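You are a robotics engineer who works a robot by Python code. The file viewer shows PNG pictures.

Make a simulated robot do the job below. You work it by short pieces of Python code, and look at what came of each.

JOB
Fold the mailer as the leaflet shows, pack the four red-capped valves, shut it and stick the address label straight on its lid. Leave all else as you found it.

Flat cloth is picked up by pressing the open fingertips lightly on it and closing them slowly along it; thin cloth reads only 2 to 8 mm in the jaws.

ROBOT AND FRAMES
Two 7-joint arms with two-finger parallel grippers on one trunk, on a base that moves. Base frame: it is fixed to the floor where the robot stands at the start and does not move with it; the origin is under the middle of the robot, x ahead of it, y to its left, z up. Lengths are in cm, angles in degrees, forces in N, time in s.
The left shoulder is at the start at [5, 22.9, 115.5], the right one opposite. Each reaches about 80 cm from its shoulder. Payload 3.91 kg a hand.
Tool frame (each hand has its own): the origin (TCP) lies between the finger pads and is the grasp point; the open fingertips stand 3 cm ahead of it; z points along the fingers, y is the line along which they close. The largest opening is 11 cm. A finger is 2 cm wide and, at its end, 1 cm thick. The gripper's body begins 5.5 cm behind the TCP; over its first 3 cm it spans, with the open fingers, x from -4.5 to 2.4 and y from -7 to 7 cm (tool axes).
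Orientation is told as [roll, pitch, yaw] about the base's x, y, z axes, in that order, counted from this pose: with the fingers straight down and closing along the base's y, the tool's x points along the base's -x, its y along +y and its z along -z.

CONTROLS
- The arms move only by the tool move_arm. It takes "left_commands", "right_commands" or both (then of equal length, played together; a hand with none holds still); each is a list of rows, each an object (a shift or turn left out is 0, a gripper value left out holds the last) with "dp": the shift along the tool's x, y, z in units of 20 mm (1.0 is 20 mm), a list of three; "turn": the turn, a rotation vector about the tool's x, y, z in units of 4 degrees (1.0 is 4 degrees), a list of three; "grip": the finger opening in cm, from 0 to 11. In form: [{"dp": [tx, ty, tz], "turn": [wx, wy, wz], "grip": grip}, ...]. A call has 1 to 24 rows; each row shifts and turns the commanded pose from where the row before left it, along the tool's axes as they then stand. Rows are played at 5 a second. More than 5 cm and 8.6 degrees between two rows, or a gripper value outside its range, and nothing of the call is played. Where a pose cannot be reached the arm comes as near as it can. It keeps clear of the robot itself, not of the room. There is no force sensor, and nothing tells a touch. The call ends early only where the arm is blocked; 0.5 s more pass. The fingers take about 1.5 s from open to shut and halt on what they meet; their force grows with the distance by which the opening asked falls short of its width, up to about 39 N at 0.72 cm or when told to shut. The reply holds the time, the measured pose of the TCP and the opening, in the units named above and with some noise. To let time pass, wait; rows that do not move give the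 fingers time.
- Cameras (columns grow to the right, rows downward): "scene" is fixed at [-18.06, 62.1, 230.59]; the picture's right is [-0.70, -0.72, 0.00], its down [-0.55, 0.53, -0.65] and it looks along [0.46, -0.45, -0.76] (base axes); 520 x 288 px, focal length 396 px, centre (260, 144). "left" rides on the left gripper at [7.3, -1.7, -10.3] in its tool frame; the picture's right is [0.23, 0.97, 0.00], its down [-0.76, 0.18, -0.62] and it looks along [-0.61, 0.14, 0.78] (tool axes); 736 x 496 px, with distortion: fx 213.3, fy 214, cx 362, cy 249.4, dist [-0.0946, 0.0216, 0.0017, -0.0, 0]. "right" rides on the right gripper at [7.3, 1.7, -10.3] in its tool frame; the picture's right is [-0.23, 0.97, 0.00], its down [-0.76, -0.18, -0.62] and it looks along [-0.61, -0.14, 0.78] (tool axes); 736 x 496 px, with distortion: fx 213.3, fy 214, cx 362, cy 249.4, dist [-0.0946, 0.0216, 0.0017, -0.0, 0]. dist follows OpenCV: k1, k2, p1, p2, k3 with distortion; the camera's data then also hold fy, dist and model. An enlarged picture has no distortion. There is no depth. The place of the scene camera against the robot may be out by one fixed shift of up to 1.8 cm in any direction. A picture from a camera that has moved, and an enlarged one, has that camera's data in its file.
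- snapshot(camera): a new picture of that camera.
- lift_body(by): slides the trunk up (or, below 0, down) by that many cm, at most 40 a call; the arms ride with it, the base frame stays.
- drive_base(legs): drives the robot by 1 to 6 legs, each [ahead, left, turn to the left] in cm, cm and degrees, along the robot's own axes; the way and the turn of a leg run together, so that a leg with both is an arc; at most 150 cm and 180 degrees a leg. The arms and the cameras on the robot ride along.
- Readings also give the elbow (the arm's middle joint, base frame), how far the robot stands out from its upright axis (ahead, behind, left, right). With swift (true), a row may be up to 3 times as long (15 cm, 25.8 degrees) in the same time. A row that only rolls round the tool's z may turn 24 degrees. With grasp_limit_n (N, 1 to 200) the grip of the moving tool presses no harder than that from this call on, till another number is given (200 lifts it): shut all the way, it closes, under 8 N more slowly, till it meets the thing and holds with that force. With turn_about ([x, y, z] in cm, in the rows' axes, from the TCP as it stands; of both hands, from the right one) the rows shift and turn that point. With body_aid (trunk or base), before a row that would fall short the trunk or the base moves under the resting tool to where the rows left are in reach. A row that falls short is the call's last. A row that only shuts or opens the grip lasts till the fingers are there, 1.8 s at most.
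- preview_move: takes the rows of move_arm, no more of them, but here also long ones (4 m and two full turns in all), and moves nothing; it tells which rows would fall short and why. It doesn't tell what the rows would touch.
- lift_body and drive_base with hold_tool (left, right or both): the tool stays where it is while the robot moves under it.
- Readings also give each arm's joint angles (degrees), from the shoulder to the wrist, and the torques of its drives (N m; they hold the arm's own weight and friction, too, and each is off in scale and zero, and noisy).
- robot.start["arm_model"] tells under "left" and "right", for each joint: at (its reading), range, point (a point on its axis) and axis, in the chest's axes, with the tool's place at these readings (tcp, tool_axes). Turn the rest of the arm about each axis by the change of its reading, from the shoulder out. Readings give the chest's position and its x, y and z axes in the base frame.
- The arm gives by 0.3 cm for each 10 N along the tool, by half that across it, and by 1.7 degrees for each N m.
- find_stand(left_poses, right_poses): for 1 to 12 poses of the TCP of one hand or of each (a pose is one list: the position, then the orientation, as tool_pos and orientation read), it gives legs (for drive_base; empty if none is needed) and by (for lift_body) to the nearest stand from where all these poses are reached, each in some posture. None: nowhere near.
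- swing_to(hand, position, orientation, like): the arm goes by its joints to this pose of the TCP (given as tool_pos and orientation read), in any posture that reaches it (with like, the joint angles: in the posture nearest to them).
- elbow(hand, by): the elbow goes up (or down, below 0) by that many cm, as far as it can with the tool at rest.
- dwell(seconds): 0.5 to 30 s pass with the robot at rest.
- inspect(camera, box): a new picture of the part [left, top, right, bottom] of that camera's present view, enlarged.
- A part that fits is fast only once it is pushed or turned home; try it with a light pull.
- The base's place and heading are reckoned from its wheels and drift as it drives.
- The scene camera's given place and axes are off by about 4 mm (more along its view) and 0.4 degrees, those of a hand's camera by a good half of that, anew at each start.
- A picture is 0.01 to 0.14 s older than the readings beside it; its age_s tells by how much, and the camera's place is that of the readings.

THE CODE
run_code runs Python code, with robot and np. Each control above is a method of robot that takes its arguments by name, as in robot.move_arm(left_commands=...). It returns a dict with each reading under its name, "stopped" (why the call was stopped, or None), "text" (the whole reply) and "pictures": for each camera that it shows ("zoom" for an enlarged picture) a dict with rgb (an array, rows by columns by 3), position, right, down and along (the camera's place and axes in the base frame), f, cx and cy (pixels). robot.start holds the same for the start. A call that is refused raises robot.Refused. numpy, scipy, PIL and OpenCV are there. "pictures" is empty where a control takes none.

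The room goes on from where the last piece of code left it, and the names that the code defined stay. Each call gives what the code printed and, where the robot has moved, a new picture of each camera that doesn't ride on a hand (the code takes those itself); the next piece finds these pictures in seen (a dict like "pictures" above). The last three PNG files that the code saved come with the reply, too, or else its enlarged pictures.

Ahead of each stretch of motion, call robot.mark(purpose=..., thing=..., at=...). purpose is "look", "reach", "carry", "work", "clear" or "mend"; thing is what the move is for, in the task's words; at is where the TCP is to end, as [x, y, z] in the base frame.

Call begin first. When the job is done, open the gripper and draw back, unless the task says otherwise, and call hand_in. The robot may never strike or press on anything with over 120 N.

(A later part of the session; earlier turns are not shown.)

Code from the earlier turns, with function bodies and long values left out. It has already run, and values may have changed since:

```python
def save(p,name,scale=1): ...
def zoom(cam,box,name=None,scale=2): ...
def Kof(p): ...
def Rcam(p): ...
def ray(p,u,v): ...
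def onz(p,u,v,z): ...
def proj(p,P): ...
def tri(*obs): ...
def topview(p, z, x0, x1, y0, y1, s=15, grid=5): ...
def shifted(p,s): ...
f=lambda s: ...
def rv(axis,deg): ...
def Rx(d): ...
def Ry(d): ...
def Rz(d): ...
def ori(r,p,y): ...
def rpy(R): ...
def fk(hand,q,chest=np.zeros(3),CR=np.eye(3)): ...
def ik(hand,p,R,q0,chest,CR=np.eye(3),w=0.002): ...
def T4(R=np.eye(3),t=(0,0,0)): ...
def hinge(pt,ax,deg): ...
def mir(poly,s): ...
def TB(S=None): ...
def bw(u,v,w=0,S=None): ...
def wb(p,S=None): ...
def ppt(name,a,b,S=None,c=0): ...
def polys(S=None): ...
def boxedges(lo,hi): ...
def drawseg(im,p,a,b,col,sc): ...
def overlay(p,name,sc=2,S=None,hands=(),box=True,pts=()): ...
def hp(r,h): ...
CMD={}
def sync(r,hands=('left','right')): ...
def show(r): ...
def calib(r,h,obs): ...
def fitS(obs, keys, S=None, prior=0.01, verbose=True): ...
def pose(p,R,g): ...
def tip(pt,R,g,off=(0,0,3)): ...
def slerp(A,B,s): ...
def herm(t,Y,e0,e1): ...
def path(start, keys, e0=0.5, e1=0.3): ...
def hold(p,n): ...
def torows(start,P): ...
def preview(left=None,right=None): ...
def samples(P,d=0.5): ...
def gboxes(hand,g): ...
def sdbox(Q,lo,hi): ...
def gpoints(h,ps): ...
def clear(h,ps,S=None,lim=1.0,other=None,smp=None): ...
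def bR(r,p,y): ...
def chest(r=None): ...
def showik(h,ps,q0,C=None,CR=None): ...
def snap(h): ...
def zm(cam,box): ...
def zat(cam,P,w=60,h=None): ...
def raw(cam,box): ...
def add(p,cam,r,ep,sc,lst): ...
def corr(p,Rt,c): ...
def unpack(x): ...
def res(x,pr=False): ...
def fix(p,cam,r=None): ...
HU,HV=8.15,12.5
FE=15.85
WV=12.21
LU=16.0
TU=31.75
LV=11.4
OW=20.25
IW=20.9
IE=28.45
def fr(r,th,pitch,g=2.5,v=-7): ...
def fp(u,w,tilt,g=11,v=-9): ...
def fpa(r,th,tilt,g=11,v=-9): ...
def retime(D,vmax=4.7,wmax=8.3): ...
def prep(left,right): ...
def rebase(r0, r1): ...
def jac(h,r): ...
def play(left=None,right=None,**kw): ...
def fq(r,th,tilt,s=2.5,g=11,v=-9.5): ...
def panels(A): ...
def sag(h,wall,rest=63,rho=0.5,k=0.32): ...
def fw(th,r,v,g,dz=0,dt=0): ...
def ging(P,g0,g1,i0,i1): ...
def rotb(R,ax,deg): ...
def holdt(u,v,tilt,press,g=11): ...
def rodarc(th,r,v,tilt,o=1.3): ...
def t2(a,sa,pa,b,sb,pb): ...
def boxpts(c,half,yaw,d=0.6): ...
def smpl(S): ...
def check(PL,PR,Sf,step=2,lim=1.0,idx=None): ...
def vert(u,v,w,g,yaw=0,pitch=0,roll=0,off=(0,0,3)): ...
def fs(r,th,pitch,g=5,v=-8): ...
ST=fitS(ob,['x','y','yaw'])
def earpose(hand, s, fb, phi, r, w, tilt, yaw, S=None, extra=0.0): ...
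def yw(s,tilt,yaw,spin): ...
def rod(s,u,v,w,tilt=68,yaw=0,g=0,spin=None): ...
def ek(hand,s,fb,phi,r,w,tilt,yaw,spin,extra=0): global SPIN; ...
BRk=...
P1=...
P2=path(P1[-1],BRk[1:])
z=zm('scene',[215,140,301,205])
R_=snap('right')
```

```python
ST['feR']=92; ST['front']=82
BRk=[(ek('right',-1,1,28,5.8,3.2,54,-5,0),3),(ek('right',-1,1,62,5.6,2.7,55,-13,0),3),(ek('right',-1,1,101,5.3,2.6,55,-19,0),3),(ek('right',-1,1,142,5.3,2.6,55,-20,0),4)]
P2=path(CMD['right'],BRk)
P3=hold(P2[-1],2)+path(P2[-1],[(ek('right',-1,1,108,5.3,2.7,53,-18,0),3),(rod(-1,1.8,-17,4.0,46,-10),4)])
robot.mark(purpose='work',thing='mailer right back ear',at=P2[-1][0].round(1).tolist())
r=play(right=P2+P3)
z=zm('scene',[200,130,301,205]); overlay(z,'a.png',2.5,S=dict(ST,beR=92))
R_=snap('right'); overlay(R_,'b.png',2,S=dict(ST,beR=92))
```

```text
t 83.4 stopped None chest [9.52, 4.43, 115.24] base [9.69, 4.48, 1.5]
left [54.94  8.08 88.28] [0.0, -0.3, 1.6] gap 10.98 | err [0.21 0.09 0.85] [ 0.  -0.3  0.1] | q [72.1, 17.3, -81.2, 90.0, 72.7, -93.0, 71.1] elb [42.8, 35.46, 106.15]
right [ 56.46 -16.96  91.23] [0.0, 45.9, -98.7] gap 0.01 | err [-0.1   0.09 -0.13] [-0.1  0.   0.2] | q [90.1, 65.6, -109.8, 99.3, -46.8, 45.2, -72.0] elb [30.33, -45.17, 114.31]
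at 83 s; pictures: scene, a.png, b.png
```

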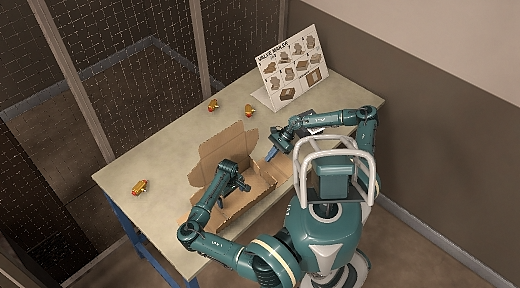

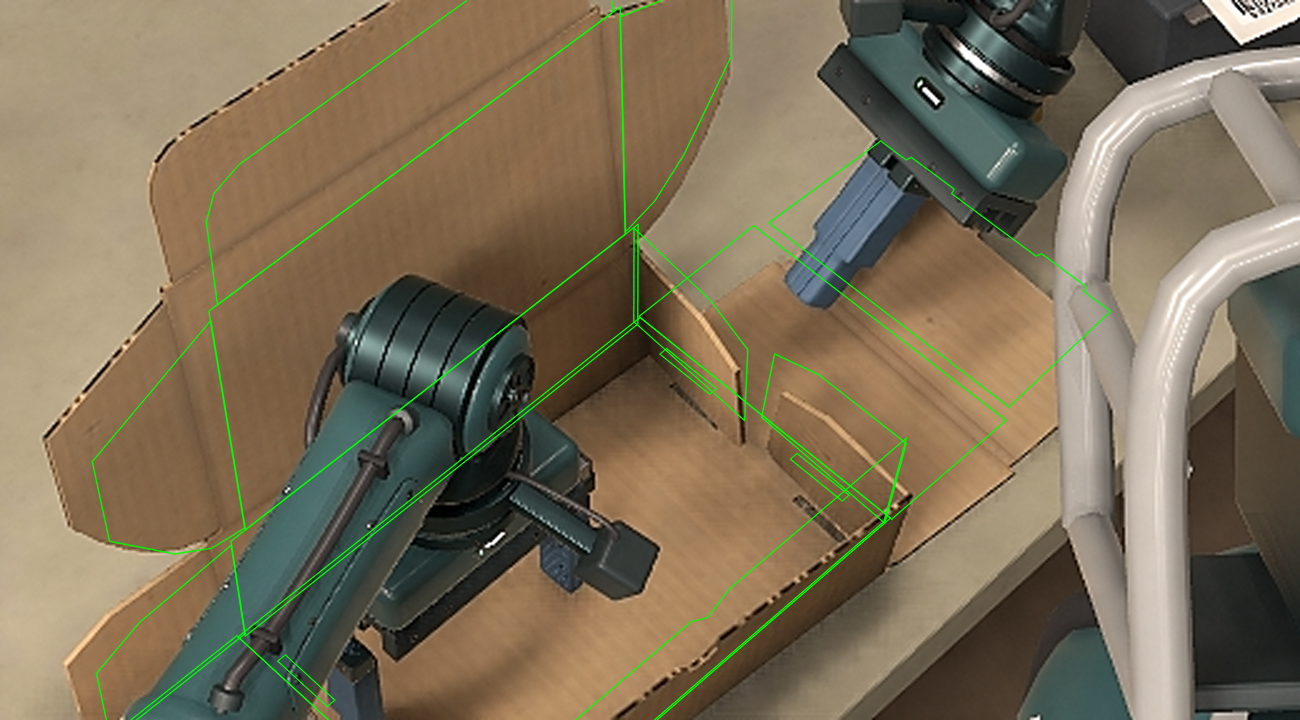

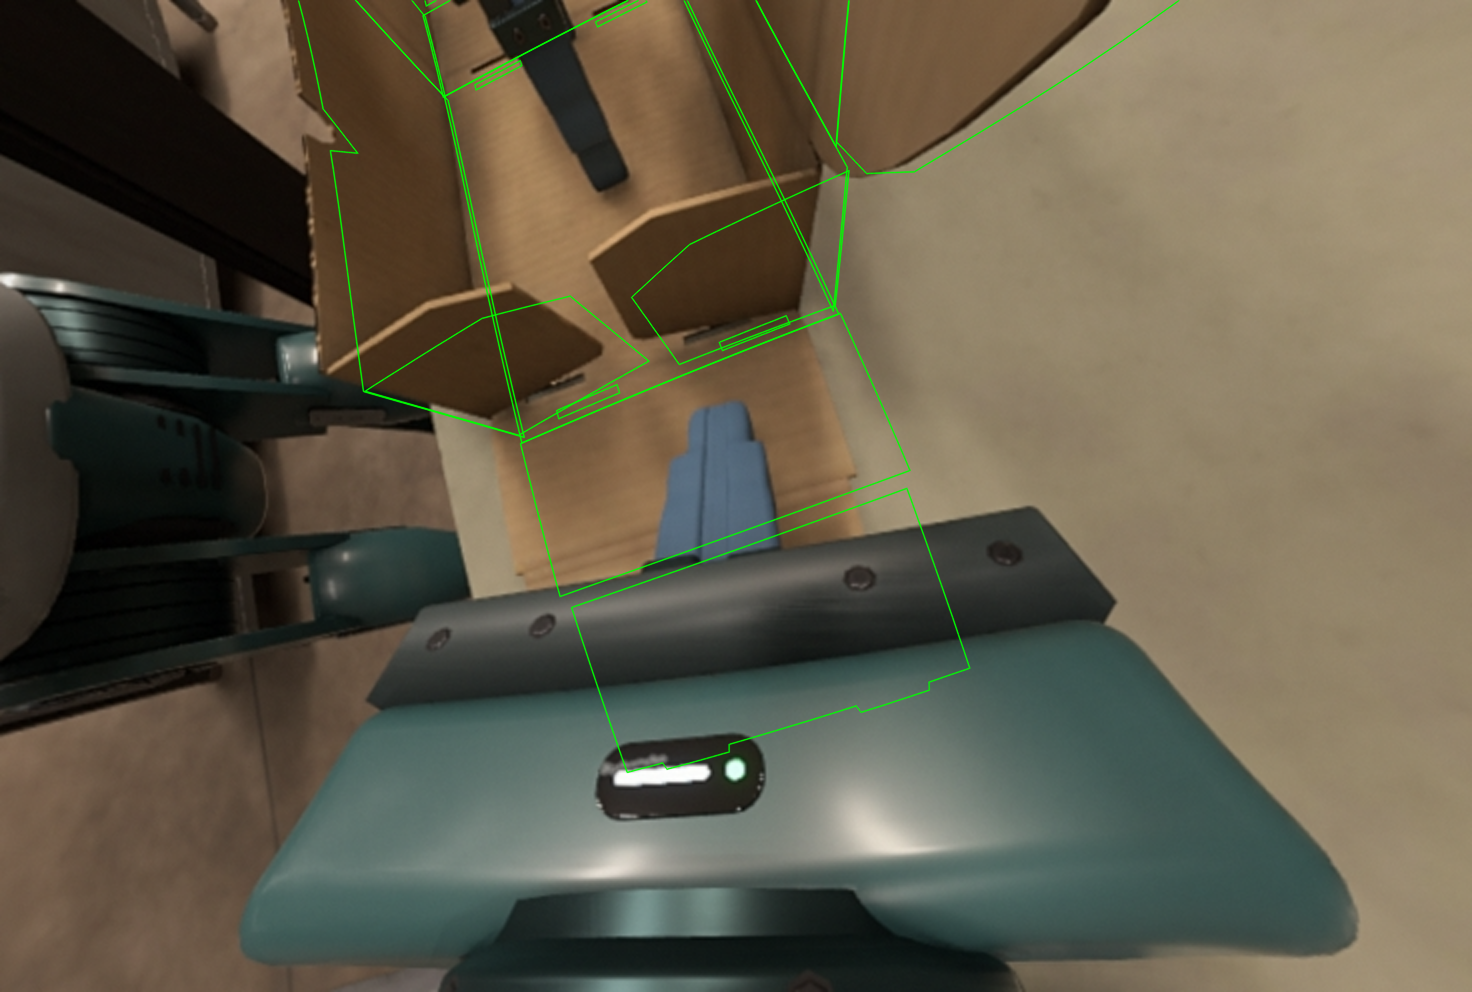

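```python
L=snap('left'); z=zm('scene',[150,115,310,240]); z2=zm('scene',[200,130,301,205])
ob=[(z2,2.5,'lid',TU,LV,161,288),(z2,2.5,'dustL',28.62,18.2,45,438),(z2,2.5,'beL',14.06,19.87,66,663),(z2,2.5,'beR',14.06,-19.87,737,371),(z2,2.5,'feR',-14.06,-19.87,783,394),(z2,2.5,'front',-FE,-WV,905,495),(z2,2.5,'base',-8.23,-OW,1016,467),(z2,2.5,'base',8.23,-OW,772,262),(z2,2.5,'base',-2.63,-11.86,799,498),(z2,2.5,'lid',TU,-LV,597,8),
(R_,2,'base',8.23,-OW,856,476),(R_,2,'base',-8.23,-OW,517,574),(R_,2,'beR',14.06,-19.87,591,260),(R_,2,'feR',-14.06,-19.87,510,284),(R_,2,'base',-5.94,11.86,472,71),(R_,2,'base',-2.63,-11.86,583,378),(R_,2,'base',2.63,-11.86,685,341),(R_,2,'back',LU,-WV,818,168)]
ST=fitS(ob,['x','y','yaw','back','lid','beR','feR','front'],S=dict(ST,beR=98),prior=0.1)
overlay(L,'a.png',2); overlay(z,'b.png',2.5)
```

```text
{'x': 53.99, 'y': 3.21, 'yaw': -2.77, 'back': 85.77, 'lid': 0.11, 'beR': 94.64, 'feR': 92.03, 'front': 79.7} res [ 3. -0. -1. -4.  2.  1.  1. -3.  0. -3.  4. -7. -2.  2.  3. -4. -2. -4.
  3. -2. -0. -3. -5. -0. -2. -1. -1. -2.  0. -1. -1. -2. -2. -1. -3. -7.]
at 83 s; pictures: a.png, b.png
```

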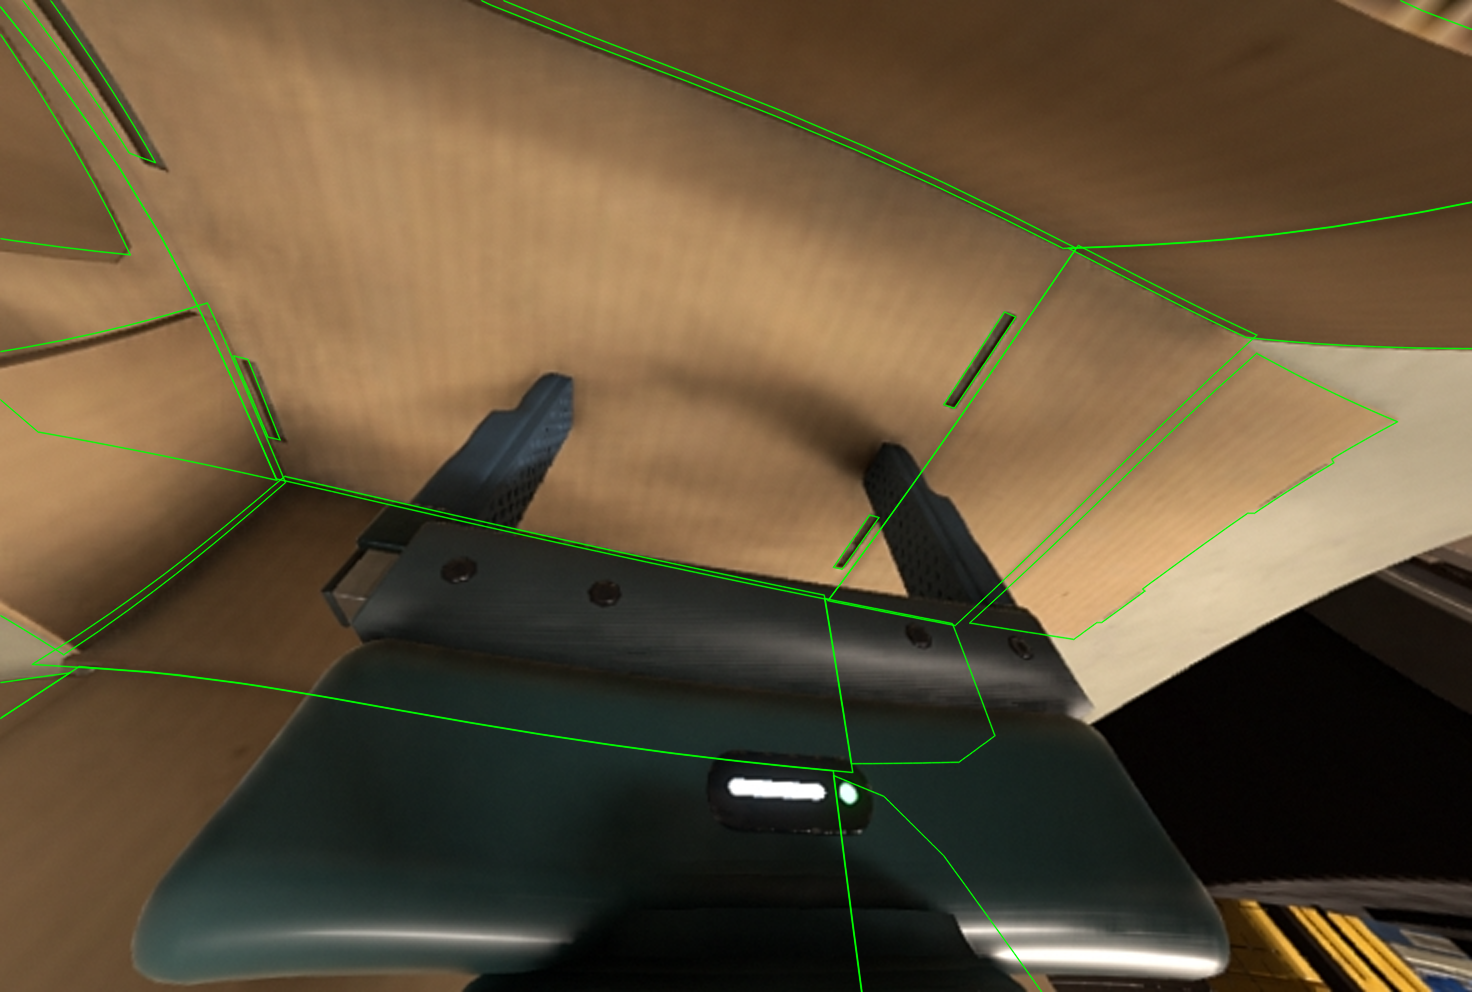

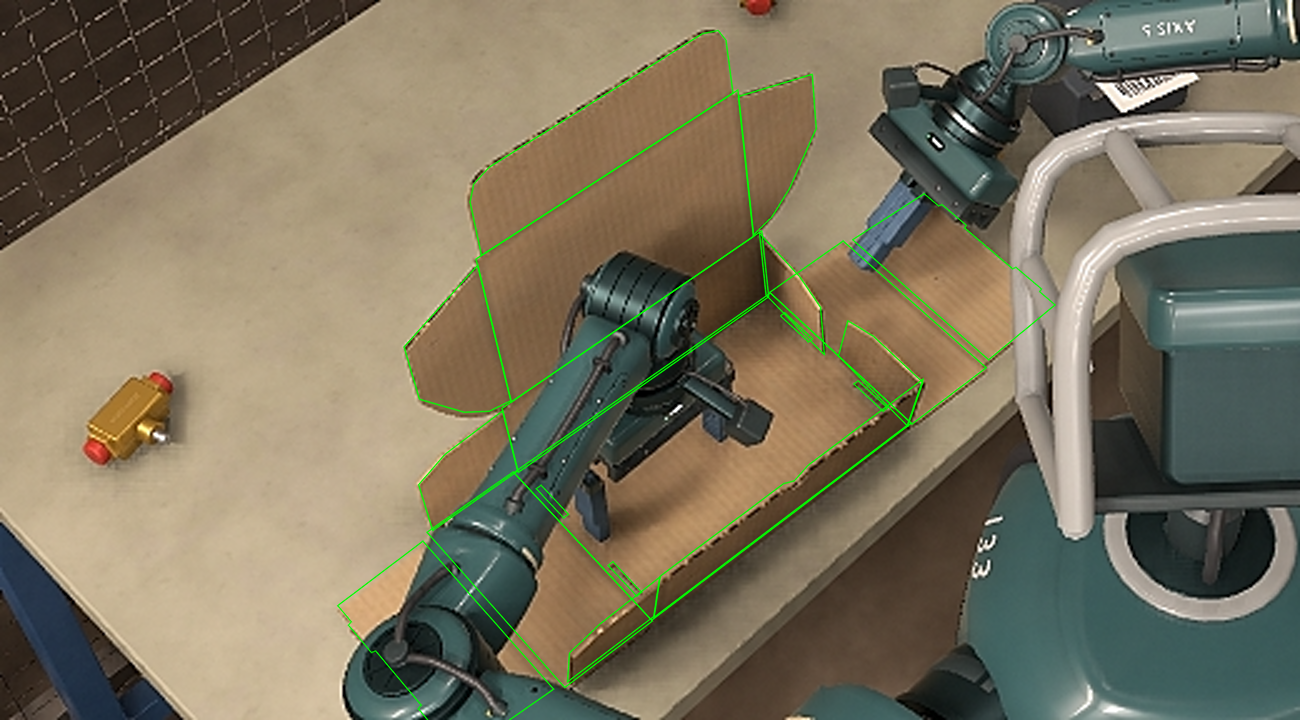

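```python
def earpose(hand,s,fb,phi,r,w,tilt,yaw,S=None,extra=0.0):
    t=np.radians(phi); d=np.array([-fb*np.sin(t),s*np.cos(t)]); n=np.array([fb*np.cos(t),s*np.sin(t)]); h=np.array([fb*HU,s*WV])
    name=('fe' if fb<0 else 'be')+('L' if s>0 else 'R'); Q=dict(S or ST); Q[name]=phi
    E=samples({name:polys(Q)[name]},0.25)[name]
    for o in np.arange(4,0.0,-0.05):
        c=h+r*d+o*n; ps=rod(s,c[0],c[1],w,tilt,yaw); X=(E-ps[0])@ps[1]; B=gboxes(hand,0)
        if min(sdbox(X,*B[k]).min() for k in ('f+','f-','F+','F-'))<0.27: break
    c=h+r*d+(o+extra)*n
    return rod(s,c[0],c[1],w,tilt,yaw)
ST.update(dustL=3)
Snow=dict(ST)
VP=-7
a=CMD['left']; b=CMD['right']
ST['front']=83
e0=ek('left',1,-1,0,6.0,2.2,15,0,-90,1.0)
ST['front']=Snow['front']
PL=ging(path(a,[(vert(-1,9,6,8,roll=-3),4),(vert(-6.5,16,9.5,3,roll=-8),4),(vert(-11.6,18.3,8.3,0,roll=-12),3),(e0,4)]),11,0,1,9)
G=fw(81,5.8,VP,3)
PR=hold(b,1)+path(b,[(rod(-1,-2,-16,9.5,28,-5,3),5),(fw(82,12.3,VP-1,3.5),5),(G,5)])+hold(fw(82,5.8,VP,0),3)
preview(PL,PR); check(PL,PR,ST,step=1,lim=0.9)
```

```text
preview(19): every row is in reach
0 L base[f+:0.4 f-:0.5] sideL[f+:0.6] table:0.69 | R 
14 L feL[F-:0.8] | R 
15 L feL[F-:0.8] | R 
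16 L feL[F-:0.8] | R front[F-:-0.2 f-:-0.1 f+:-0.0]
17 L feL[F-:0.8] | R front[F-:-0.2 f-:-0.1 f+:-0.0]
18 L feL[F-:0.8] | R front[F-:-0.2 f-:-0.1 f+:-0.0]
at 83 s; pictures: scene
```

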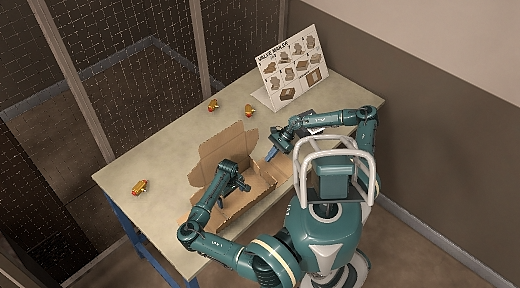

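```python
robot.mark(purpose='reach',thing='mailer left front ear',at=PL[-1][0].round(1).tolist())
r=play(PL,PR); ST['front']=82
z=zm('scene',[150,115,310,240]); overlay(z,'a.png',2.5)
R_=snap('right'); overlay(R_,'b.png',2)
```

```text
t 87.9 stopped None chest [9.69, 4.47, 115.24] base [9.69, 4.48, 1.5]
left [43.7  22.71 90.23] [-15.3, 0.0, -2.7] gap 0.02 | err [-0.02 -0.01 -0.15] [-0.3  0.   0.1] | q [60.0, 59.6, -70.3, 127.3, 81.8, -80.4, 60.2] elb [28.7, 53.67, 107.21]
right [44.59 -3.29 90.85] [8.1, 0.1, -92.8] gap 0.23 | err [-0.11  0.06 -0.04] [ 0.1 -0.1 -0. ] | q [111.5, 24.6, -123.7, 125.9, -96.3, 60.9, 13.5] elb [42.51, -29.0, 124.66]
at 88 s; pictures: scene, a.png, b.png
```

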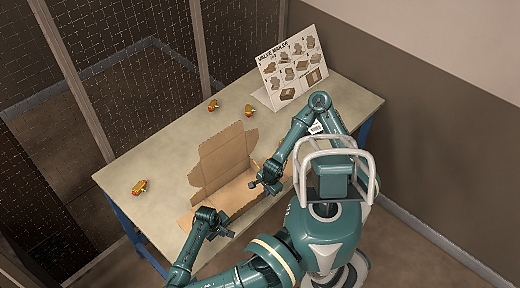

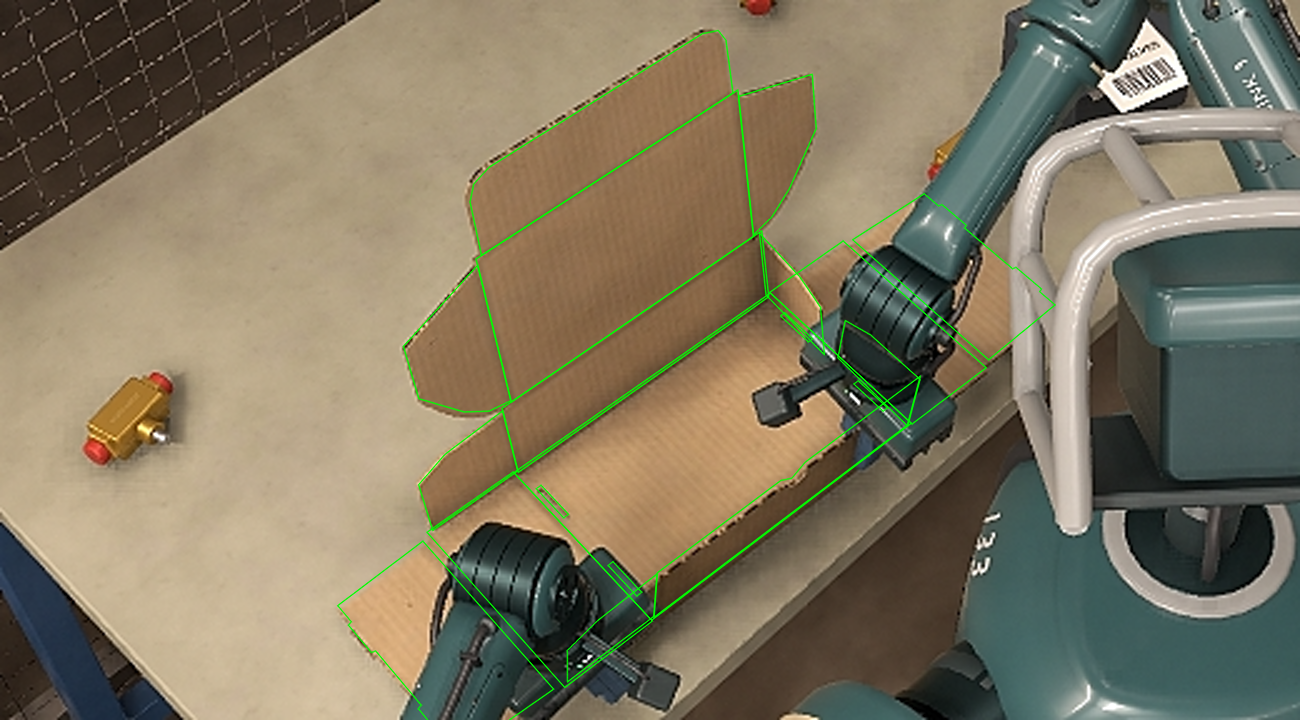

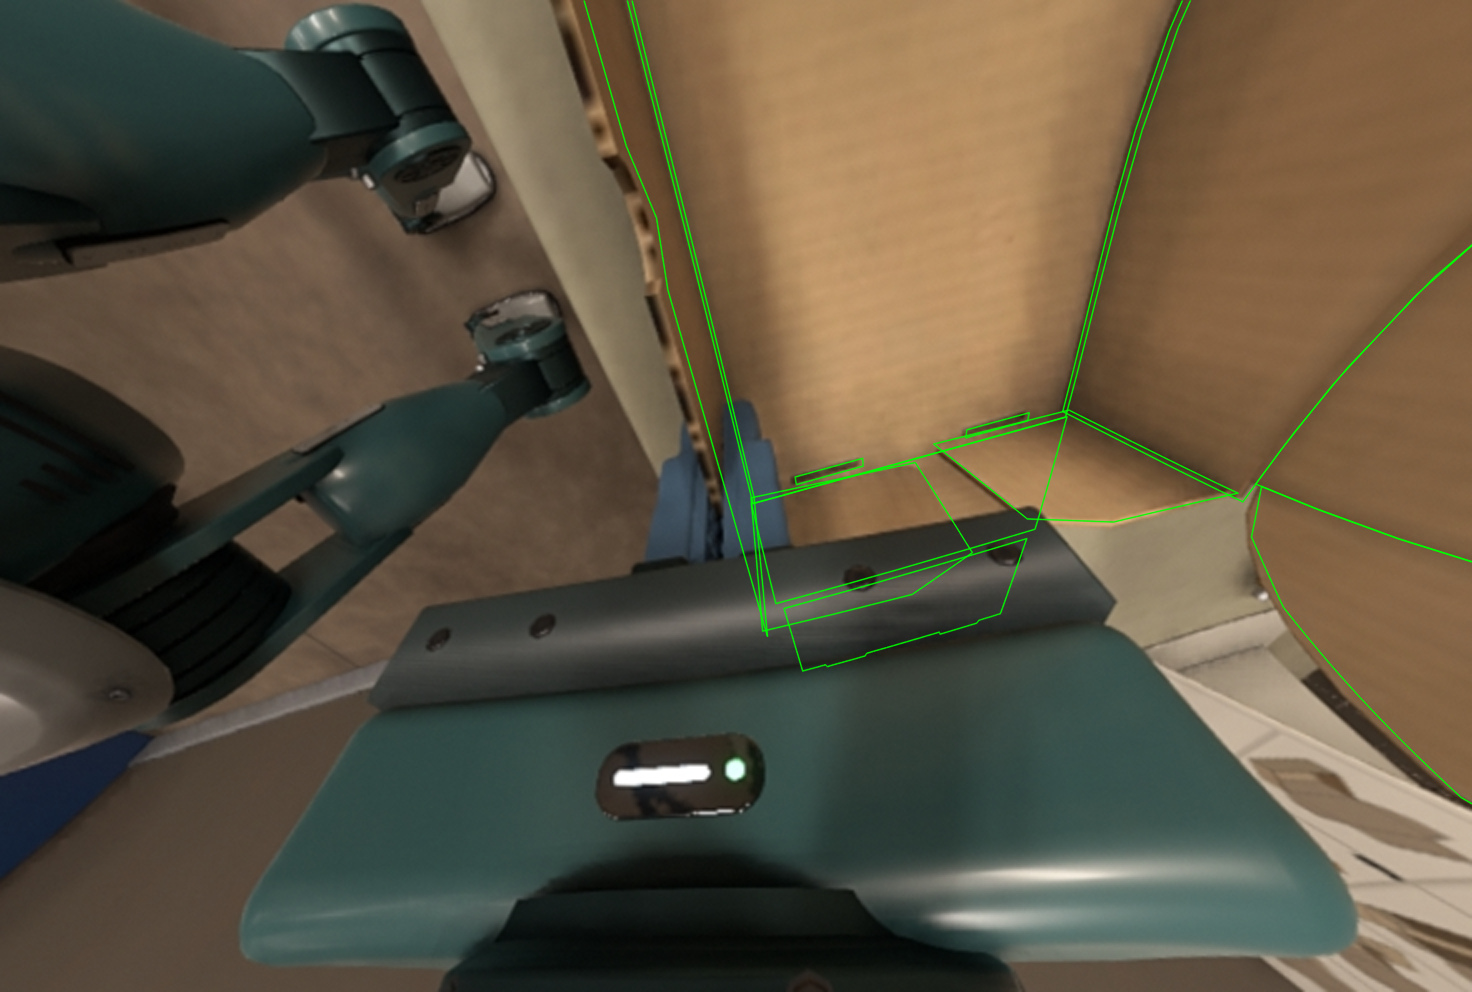

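```python
FLk=[(ek('left',1,-1,28,5.8,2.2,19,0,-90),4),(ek('left',1,-1,65,5.5,2.3,25,0,-90),3),(ek('left',1,-1,104,5.3,2.4,31,0,-90),3),(ek('left',1,-1,144,5.3,2.4,36,0,-90),4)]
P1=path(CMD['left'],FLk)
def rl(u,v,w,tilt,yaw=0,g=0): return rod(1,u,v,w,tilt,yaw,g,spin=-90)
BLk=[(ek('left',1,1,0,6.3,1.8,48,-10,-90,0.8),4),(ek('left',1,1,25,6.4,1.7,50,-4,-90),4),(ek('left',1,1,60,6.0,1.8,50,8,-90),3),(ek('left',1,1,101,5.4,2.2,50,18,-90),3),(ek('left',1,1,143,5.3,2.4,50,22,-90),4)]
P2=path(P1[-1],[(ek('left',1,-1,108,5.3,2.5,38,0,-90),3),(rl(-1,17.5,3,42),3),(rl(5,22.3,2.8,46,-4),3),(rl(10.8,22.0,2.3,48,-9),3),BLk[0]])
P3=path(P2[-1],BLk[1:])
preview(left=P1+P2+P3)
for (ps,n),ph in zip(FLk,(28,65,104,144)): print('FL',ph,wb(ps[0]+ps[1]@[0,0,3]).round(1),clear('left',ps,smp=smpl(dict(ST,feL=ph)),other=CMD['right'],lim=1.2))
for i in range(4,16): print(i,clear('left',P2[i],smp=smpl(dict(ST,feL=95)),lim=1.2))
for (ps,n),ph in zip(BLk,(0,25,60,101,143)): print('BL',ph,wb(ps[0]+ps[1]@[0,0,3]).round(1),clear('left',ps,smp=smpl(dict(ST,feL=95,beL=ph,back=89)),other=CMD['right'],lim=1.2))
```

```text
preview(44): every row is in reach
FL 28 [-7.1 18.2  2.2] feL[F-:0.3 f-:0.5 f+:0.9]
FL 65 [-3.8 15.9  2.3] feL[f-:0.2 F-:0.9 f+:1.1]
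FL 104 [-2.7 12.   2.4] feL[f-:0.3 f+:1.1]
FL 144 [-4.2  8.5  2.4] feL[f-:0.3 f+:0.6]
4 
5 
6 
7 
8 
9 
10 
11 
12 
13 
14 beL[f-:1.1]
15 beL[f-:1.0 F-:1.2]
BL 0 [10.3 18.5  1.8] beL[f-:1.2]
BL 25 [ 6.8 18.6  1.7] beL[f-:0.4 f+:0.7] sideL[f+:0.9]
BL 60 [ 3.6 16.3  1.8] beL[f-:0.3 f+:0.8] sideL[f+:1.0]
BL 101 [ 2.7 12.   2.2] beL[f-:0.2 f+:0.9]
BL 143 [4.2 8.5 2.4] beL[f-:0.1 f+:0.6] dustL[ctl:1.2]
at 88 s; pictures: scene
```

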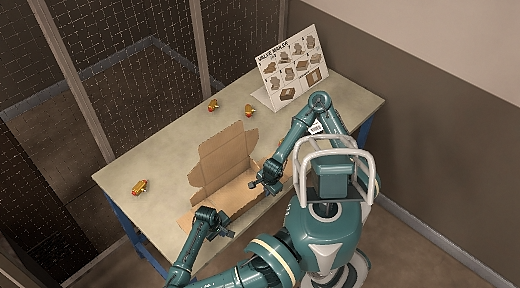

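```python
robot.mark(purpose='work',thing='mailer left front ear',at=P1[-1][0].round(1).tolist())
r=play(left=P1)
robot.mark(purpose='reach',thing='mailer left back ear',at=P2[-1][0].round(1).tolist())
r=play(left=P2); ST['feL']=95
R_=snap('right'); overlay(R_,'b.png',2)
L=snap('left'); overlay(L,'a.png',2)
```

```text
t 91.1 stopped None chest [9.69, 4.47, 115.21] base [9.69, 4.48, 1.5]
left [50.52 13.75 90.14] [-36.2, -0.1, -2.9] gap 0.02 | err [0.21 0.05 0.03] [-0.2 -0.1 -0.1] | q [56.4, 46.2, -66.8, 110.0, 90.3, -66.5, 50.2] elb [33.3, 48.99, 103.36]
right [44.69 -3.37 90.8 ] [8.1, 0.0, -92.9] gap 0.23 | err [-0.01 -0.02 -0.09] [-0.  -0.1 -0.1] | q [111.6, 24.8, -123.7, 126.2, -96.5, 61.0, 13.7] elb [42.81, -29.4, 125.12]
t 94.6 stopped None chest [9.56, 4.53, 115.43] base [9.69, 4.48, 1.5]
left [65.79 23.34 88.94] [-48.4, 0.2, -12.6] gap 0.02 | err [ 0.07 -0.03 -0.15] [-0.3  0.3  0.2] | q [64.2, 29.3, -59.8, 47.9, 110.8, -88.4, -2.7] elb [39.27, 41.85, 104.36]
right [44.68 -3.25 90.78] [8.1, 0.0, -92.9] gap 0.23 | err [-0.02  0.1  -0.11] [-0.  -0.1 -0.1] | q [111.3, 24.5, -123.8, 126.0, -96.7, 60.8, 13.8] elb [42.45, -29.03, 125.1]
at 95 s; pictures: scene, b.png, a.png
```

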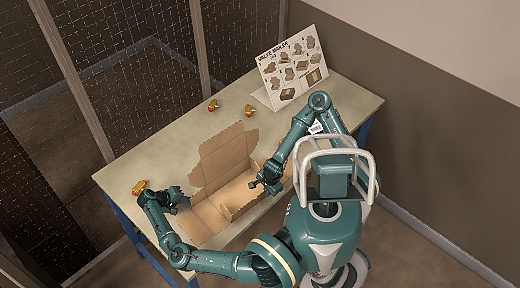

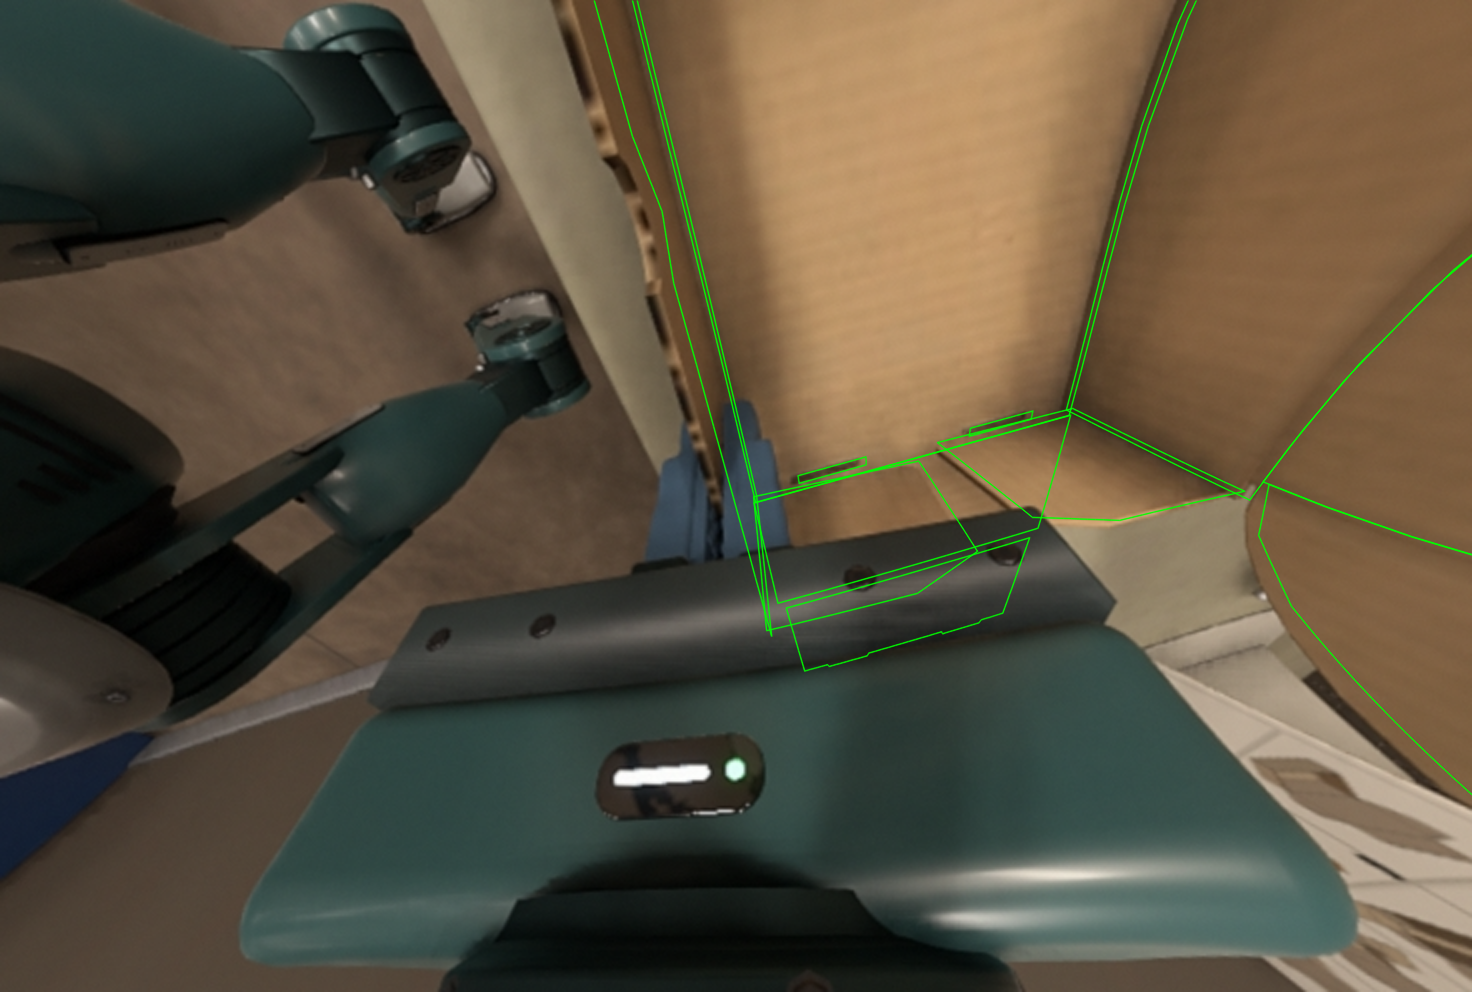

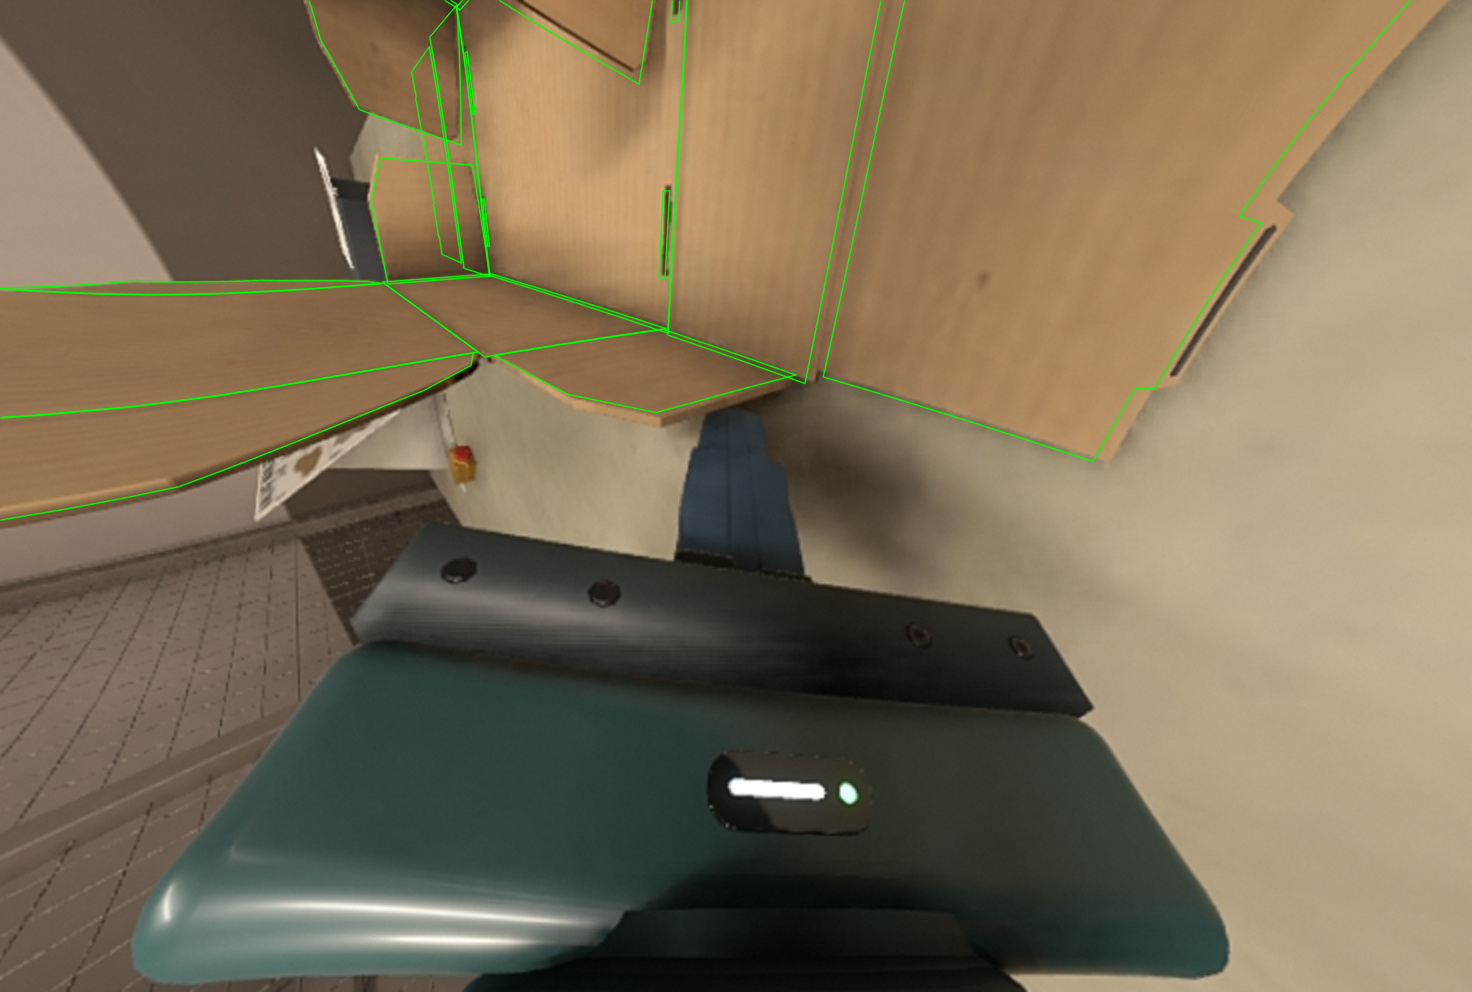

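```python
P3=path(CMD['left'],BLk[1:])
robot.mark(purpose='work',thing='mailer left back ear',at=P3[-1][0].round(1).tolist())
r=play(left=P3); print(r['right_joint torques'])
pre=rl(-2.5,31.2,1.1,52)
P4=path(CMD['left'],[(ek('left',1,1,108,5.3,2.5,50,18,-90),3),(rl(1.5,18,3.2,50,10),3),(rl(-1.8,27.5,2.4,52,2),4),(pre,3)],e1=0.2)
robot.mark(purpose='reach',thing='mailer left side flap',at=pre[0].round(1).tolist())
r=play(left=P4); ST['beL']=95
z=zm('scene',[150,115,310,240]); overlay(z,'a.png',2.5)
L=snap('left'); overlay(L,'b.png',2)
```

```text
t 97.8 stopped None chest [9.62, 4.38, 115.38] base [9.69, 4.48, 1.5]
left [57.9  13.69 89.67] [-50.2, 0.3, 19.2] gap 0.02 | err [ 0.06 -0.03  0.06] [-0.3  0.2 -0. ] | q [51.1, 45.8, -63.6, 102.5, 87.7, -46.8, 58.6] elb [32.03, 48.86, 101.5]
right [44.66 -3.29 90.78] [8.0, -0.1, -93.2] gap 0.26 | err [-0.04  0.06 -0.11] [-0.1  0.  -0.4] | q [111.6, 24.7, -123.6, 126.1, -96.2, 61.0, 13.9] elb [42.63, -29.13, 124.57]
[9.55, -0.7, 5.67, -0.58, -0.3, -0.45, -0.41]
t 100.8 stopped None chest [9.62, 4.38, 115.42] base [9.69, 4.48, 1.5]
left [53.28 37.11 88.05] [-52.5, -0.1, -2.6] gap 0.02 | err [ 0.17  0.25 -0.18] [-0.5 -0.1  0.2] | q [41.2, 63.8, -50.1, 80.1, 125.0, -79.5, -3.2] elb [24.5, 54.83, 104.66]
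right [44.69 -3.26 90.79] [8.0, 0.0, -93.0] gap 0.27 | err [-0.01  0.09 -0.1 ] [ 0.   0.  -0.2] | q [111.5, 24.7, -123.6, 126.0, -96.3, 60.9, 13.4] elb [42.63, -29.13, 124.57]
at 101 s; pictures: scene, a.png, b.png
```

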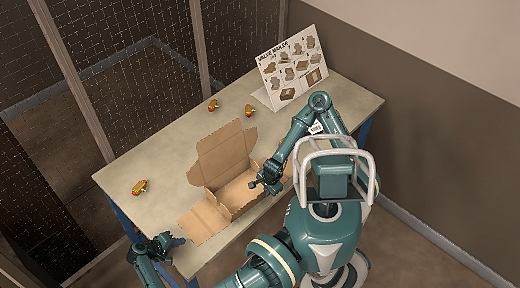

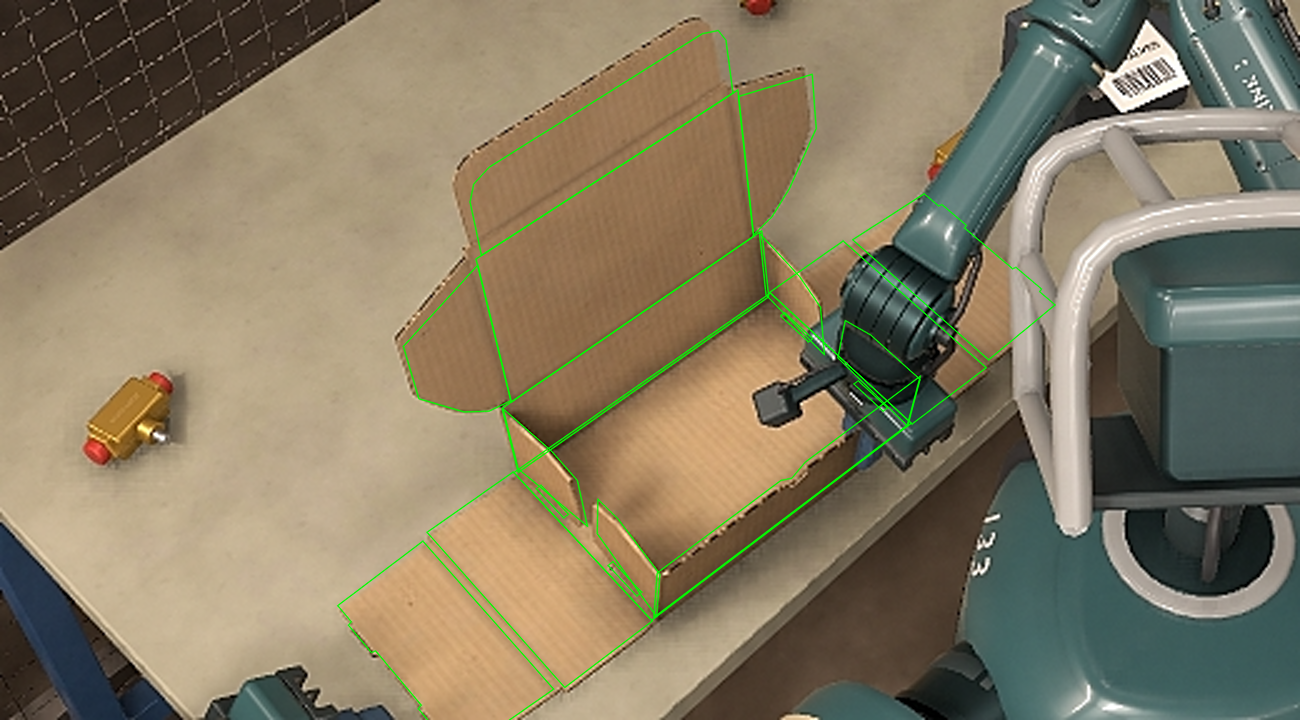

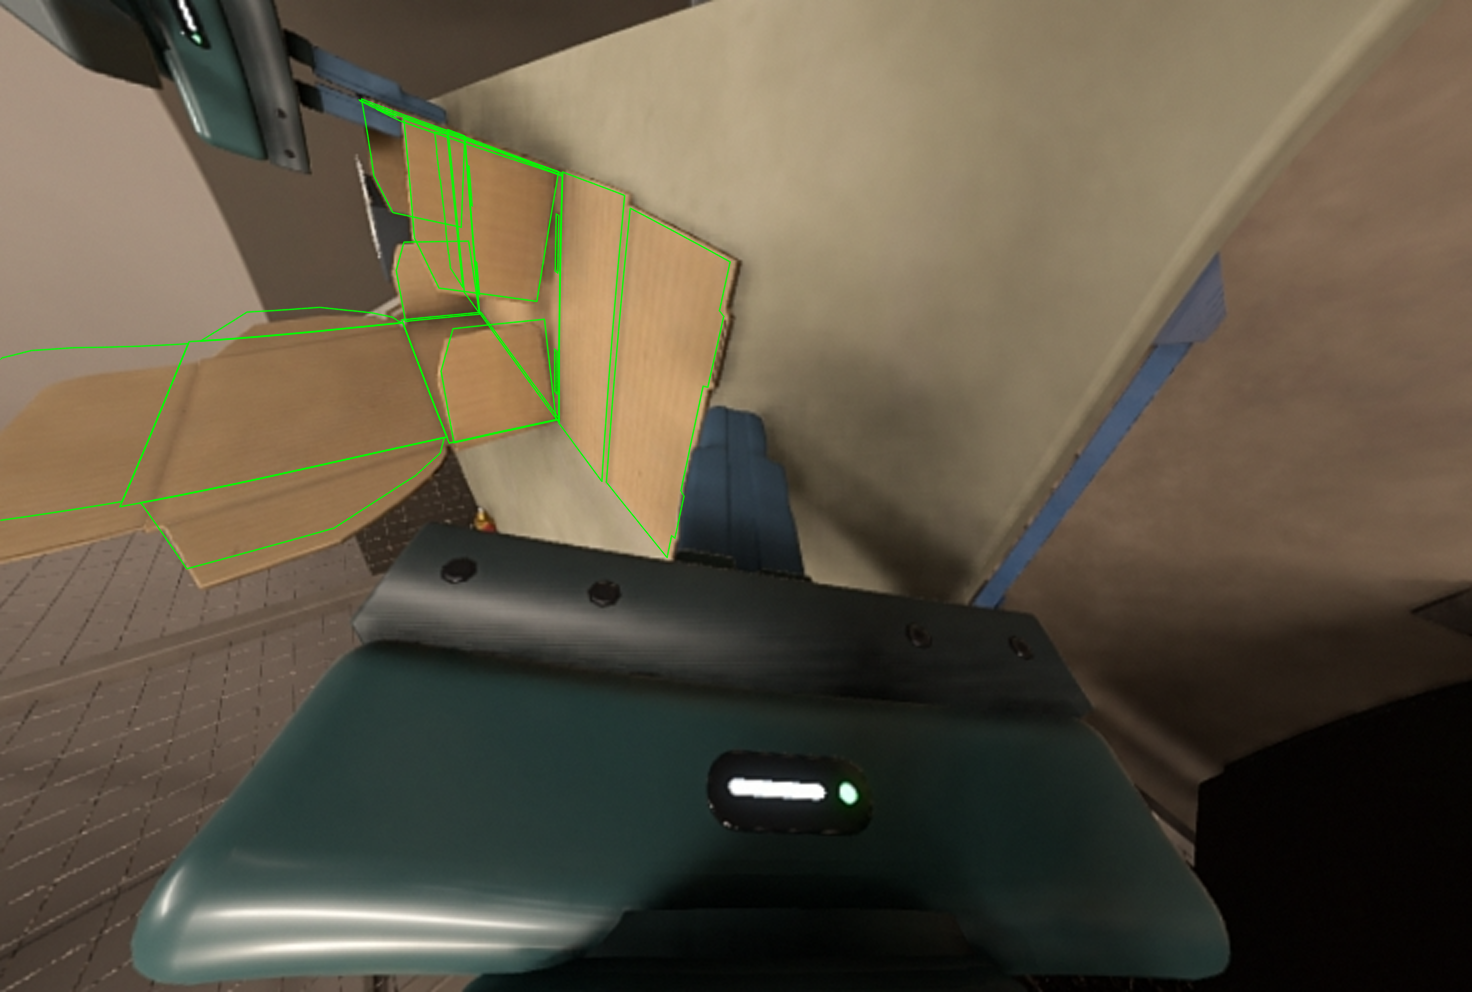

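```python
ob=[(z,2.5,'lid',TU,LV,466,248),(z,2.5,'dustL',28.62,18.2,395,340),(z,2.5,'dustR',28.62,-18.2,804,68),(z,2.5,'beL',14.06,19.87,574,481),(z,2.5,'feL',-14.06,19.87,596,503),(z,2.5,'base',7.5,IE,338,606),(z,2.5,'base',-8.23,OW,566,691),(z,2.5,'base',7.5,-IE,922,195),
(L,2,'base',-7.5,IE,738,263),(L,2,'base',7.5,IE,669,556),(L,2,'base',-8.23,OW,628,195),(L,2,'dustL',28.62,18.2,201,585)]
ST=fitS(ob,['x','y','yaw','back','lid','beL','feL'],prior=0.2)
def sideR(s,lam): return Rz(ST['yaw'])@Rx(-s*lam)@ori(0,0,0)
def inner(s,u,v,w,lam,g): return tip(bw(u,s*v,w),sideR(s,lam),g,off=(0,-s*g/2,3))   # pad tip edge of the inner finger at (v,w)
def sidekey(s,al,ph,d,lam,g,u,gap=0.27):
    n='L' if s>0 else 'R'; Q=dict(ST); Q['side'+n]=al; Q['roll'+n]=ph; hand='left' if s>0 else 'right'
    c=wb(ppt('in'+n,u,s*(IW+d),Q)); nn=wb(ppt('in'+n,u,s*(IW+d),Q,c=-1))-c
    E=samples({'a':polys(Q)['in'+n]},0.25)['a']; B=gboxes(hand,g); ks=('f-','F-') if s>0 else ('f+','F+')
    for o in np.arange(4,-0.5,-0.04):
        q=c+o*nn; ps=inner(s,u,s*q[1],q[2],lam,g); X=(E-ps[0])@ps[1]
        if min(sdbox(X,*B[k]).min() for k in ks)<gap: break
    return ps
def straddle(s,ph,d,lam,u,vo=12.72):
    ps=sidekey(s,90,ph,d,lam,3,u); q=wb(ps[0]+ps[1]@[0,-s*1.5,3]); g=(vo-s*q[1])/np.cos(np.radians(lam))
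    return inner(s,u,s*q[1],q[2],lam,g)
K=[(25,22,3.6,52,0,-2.2),(50,28,3.7,50,0,-1.6),(72,30,3.9,46,2.5,-1),(90,33,4.0,42,5,-0.5),(90,60,4.2,36,6.5,0)]
keys=[sidekey(1,*k) for k in K]+[straddle(1,90,4.3,28,0,13.0),straddle(1,115,4.4,20,0),straddle(1,140,4.8,11,0),straddle(1,163,5.6,4,0)]
sts=[(k[0],k[1]) for k in K]+[(90,90),(90,115),(90,140),(90,163)]
for ps,(al,ph) in zip(keys,sts): print(al,ph,'g%.1f'%ps[2],wb(ps[0]+ps[1]@[0,-ps[2]/2,3]).round(1),clear('left',ps,smp=smpl(dict(ST,sideL=al,rollL=ph,front=88)),other=CMD['right'],lim=0.8))
```

```text
{'x': 53.87, 'y': 3.37, 'yaw': -2.9, 'back': 84.4, 'lid': -2.56, 'beL': 94.21, 'feL': 94.08} res [-2.  3. -1. -1. -1.  1. -0. -0. -0. -1. -1.  1. -2. -1.  3.  1. -4. -2.
 -0.  3. -1. -1.  0. -1.]
25 22 g0.0 [-2.2 23.3  5.4] inL[f-:0.3 F-:0.3]
50 28 g0.0 [-1.6 19.4  9.8] inL[f-:0.3]
72 30 g2.5 [-1.  14.7 11.8] inL[f-:0.3]
90 33 g5.0 [-0.5 10.5 11.8] inL[f-:0.3]
90 60 g6.5 [-0.   8.6 10.4] inL[f-:0.2]
90 90 g6.0 [0.  7.7 8.2] sideL[f+:0.6] inL[f-:0.2]
90 115 g5.1 [-0.   7.9  6.2] sideL[f+:0.4] inL[f-:0.3]
90 140 g4.1 [-0.   8.7  4.2] sideL[f+:0.4] inL[f-:0.2]
90 163 g2.6 [-0.  10.1  2.4] sideL[f+:0.4 F+:0.6] inL[f-:0.3]
at 101 s; pictures: none, as the robot has not moved
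```

```python
def about(ps,ptb,axb,deg):
    Rb=Rz(ST['yaw']); Q=Rb@rv(axb,deg)@Rb.T; c=bw(*ptb); return pose(c+Q@(ps[0]-c),Q@ps[1],ps[2])
G0=list(CMD['right'])
G1=about(G0,(0,-12.5,-0.28),(1,0,0),8.5)
robot.mark(purpose='work',thing='mailer left side flap',at=G1[0].round(1).tolist())
r=play(right=path(G0,[(G1,4)])); print(r['right_joint torques'])
L=snap('left'); overlay(L,'a.png',2)
z=zm('scene',[150,135,310,260]); overlay(z,'b.png',2.5)
```

```text
t 102.0 stopped None chest [9.62, 4.39, 115.42] base [9.69, 4.48, 1.5]
left [53.31 37.08 88.06] [-52.4, -0.1, -2.7] gap 0.02 | err [ 0.2   0.22 -0.17] [-0.4 -0.1  0.1] | q [41.2, 63.8, -50.2, 80.2, 124.9, -79.5, -3.1] elb [24.5, 54.83, 104.66]
right [44.56 -4.18 91.56] [7.9, 8.1, -92.7] gap 0.27 | err [-0.1   0.1  -0.06] [-0.4  0.1  0.1] | q [111.6, 33.3, -123.8, 129.9, -99.7, 55.5, 11.0] elb [41.25, -33.21, 124.3]
[9.01, 0.5, 4.82, -0.74, -0.08, -0.32, -0.11]
at 102 s; pictures: scene, a.png, b.png
```

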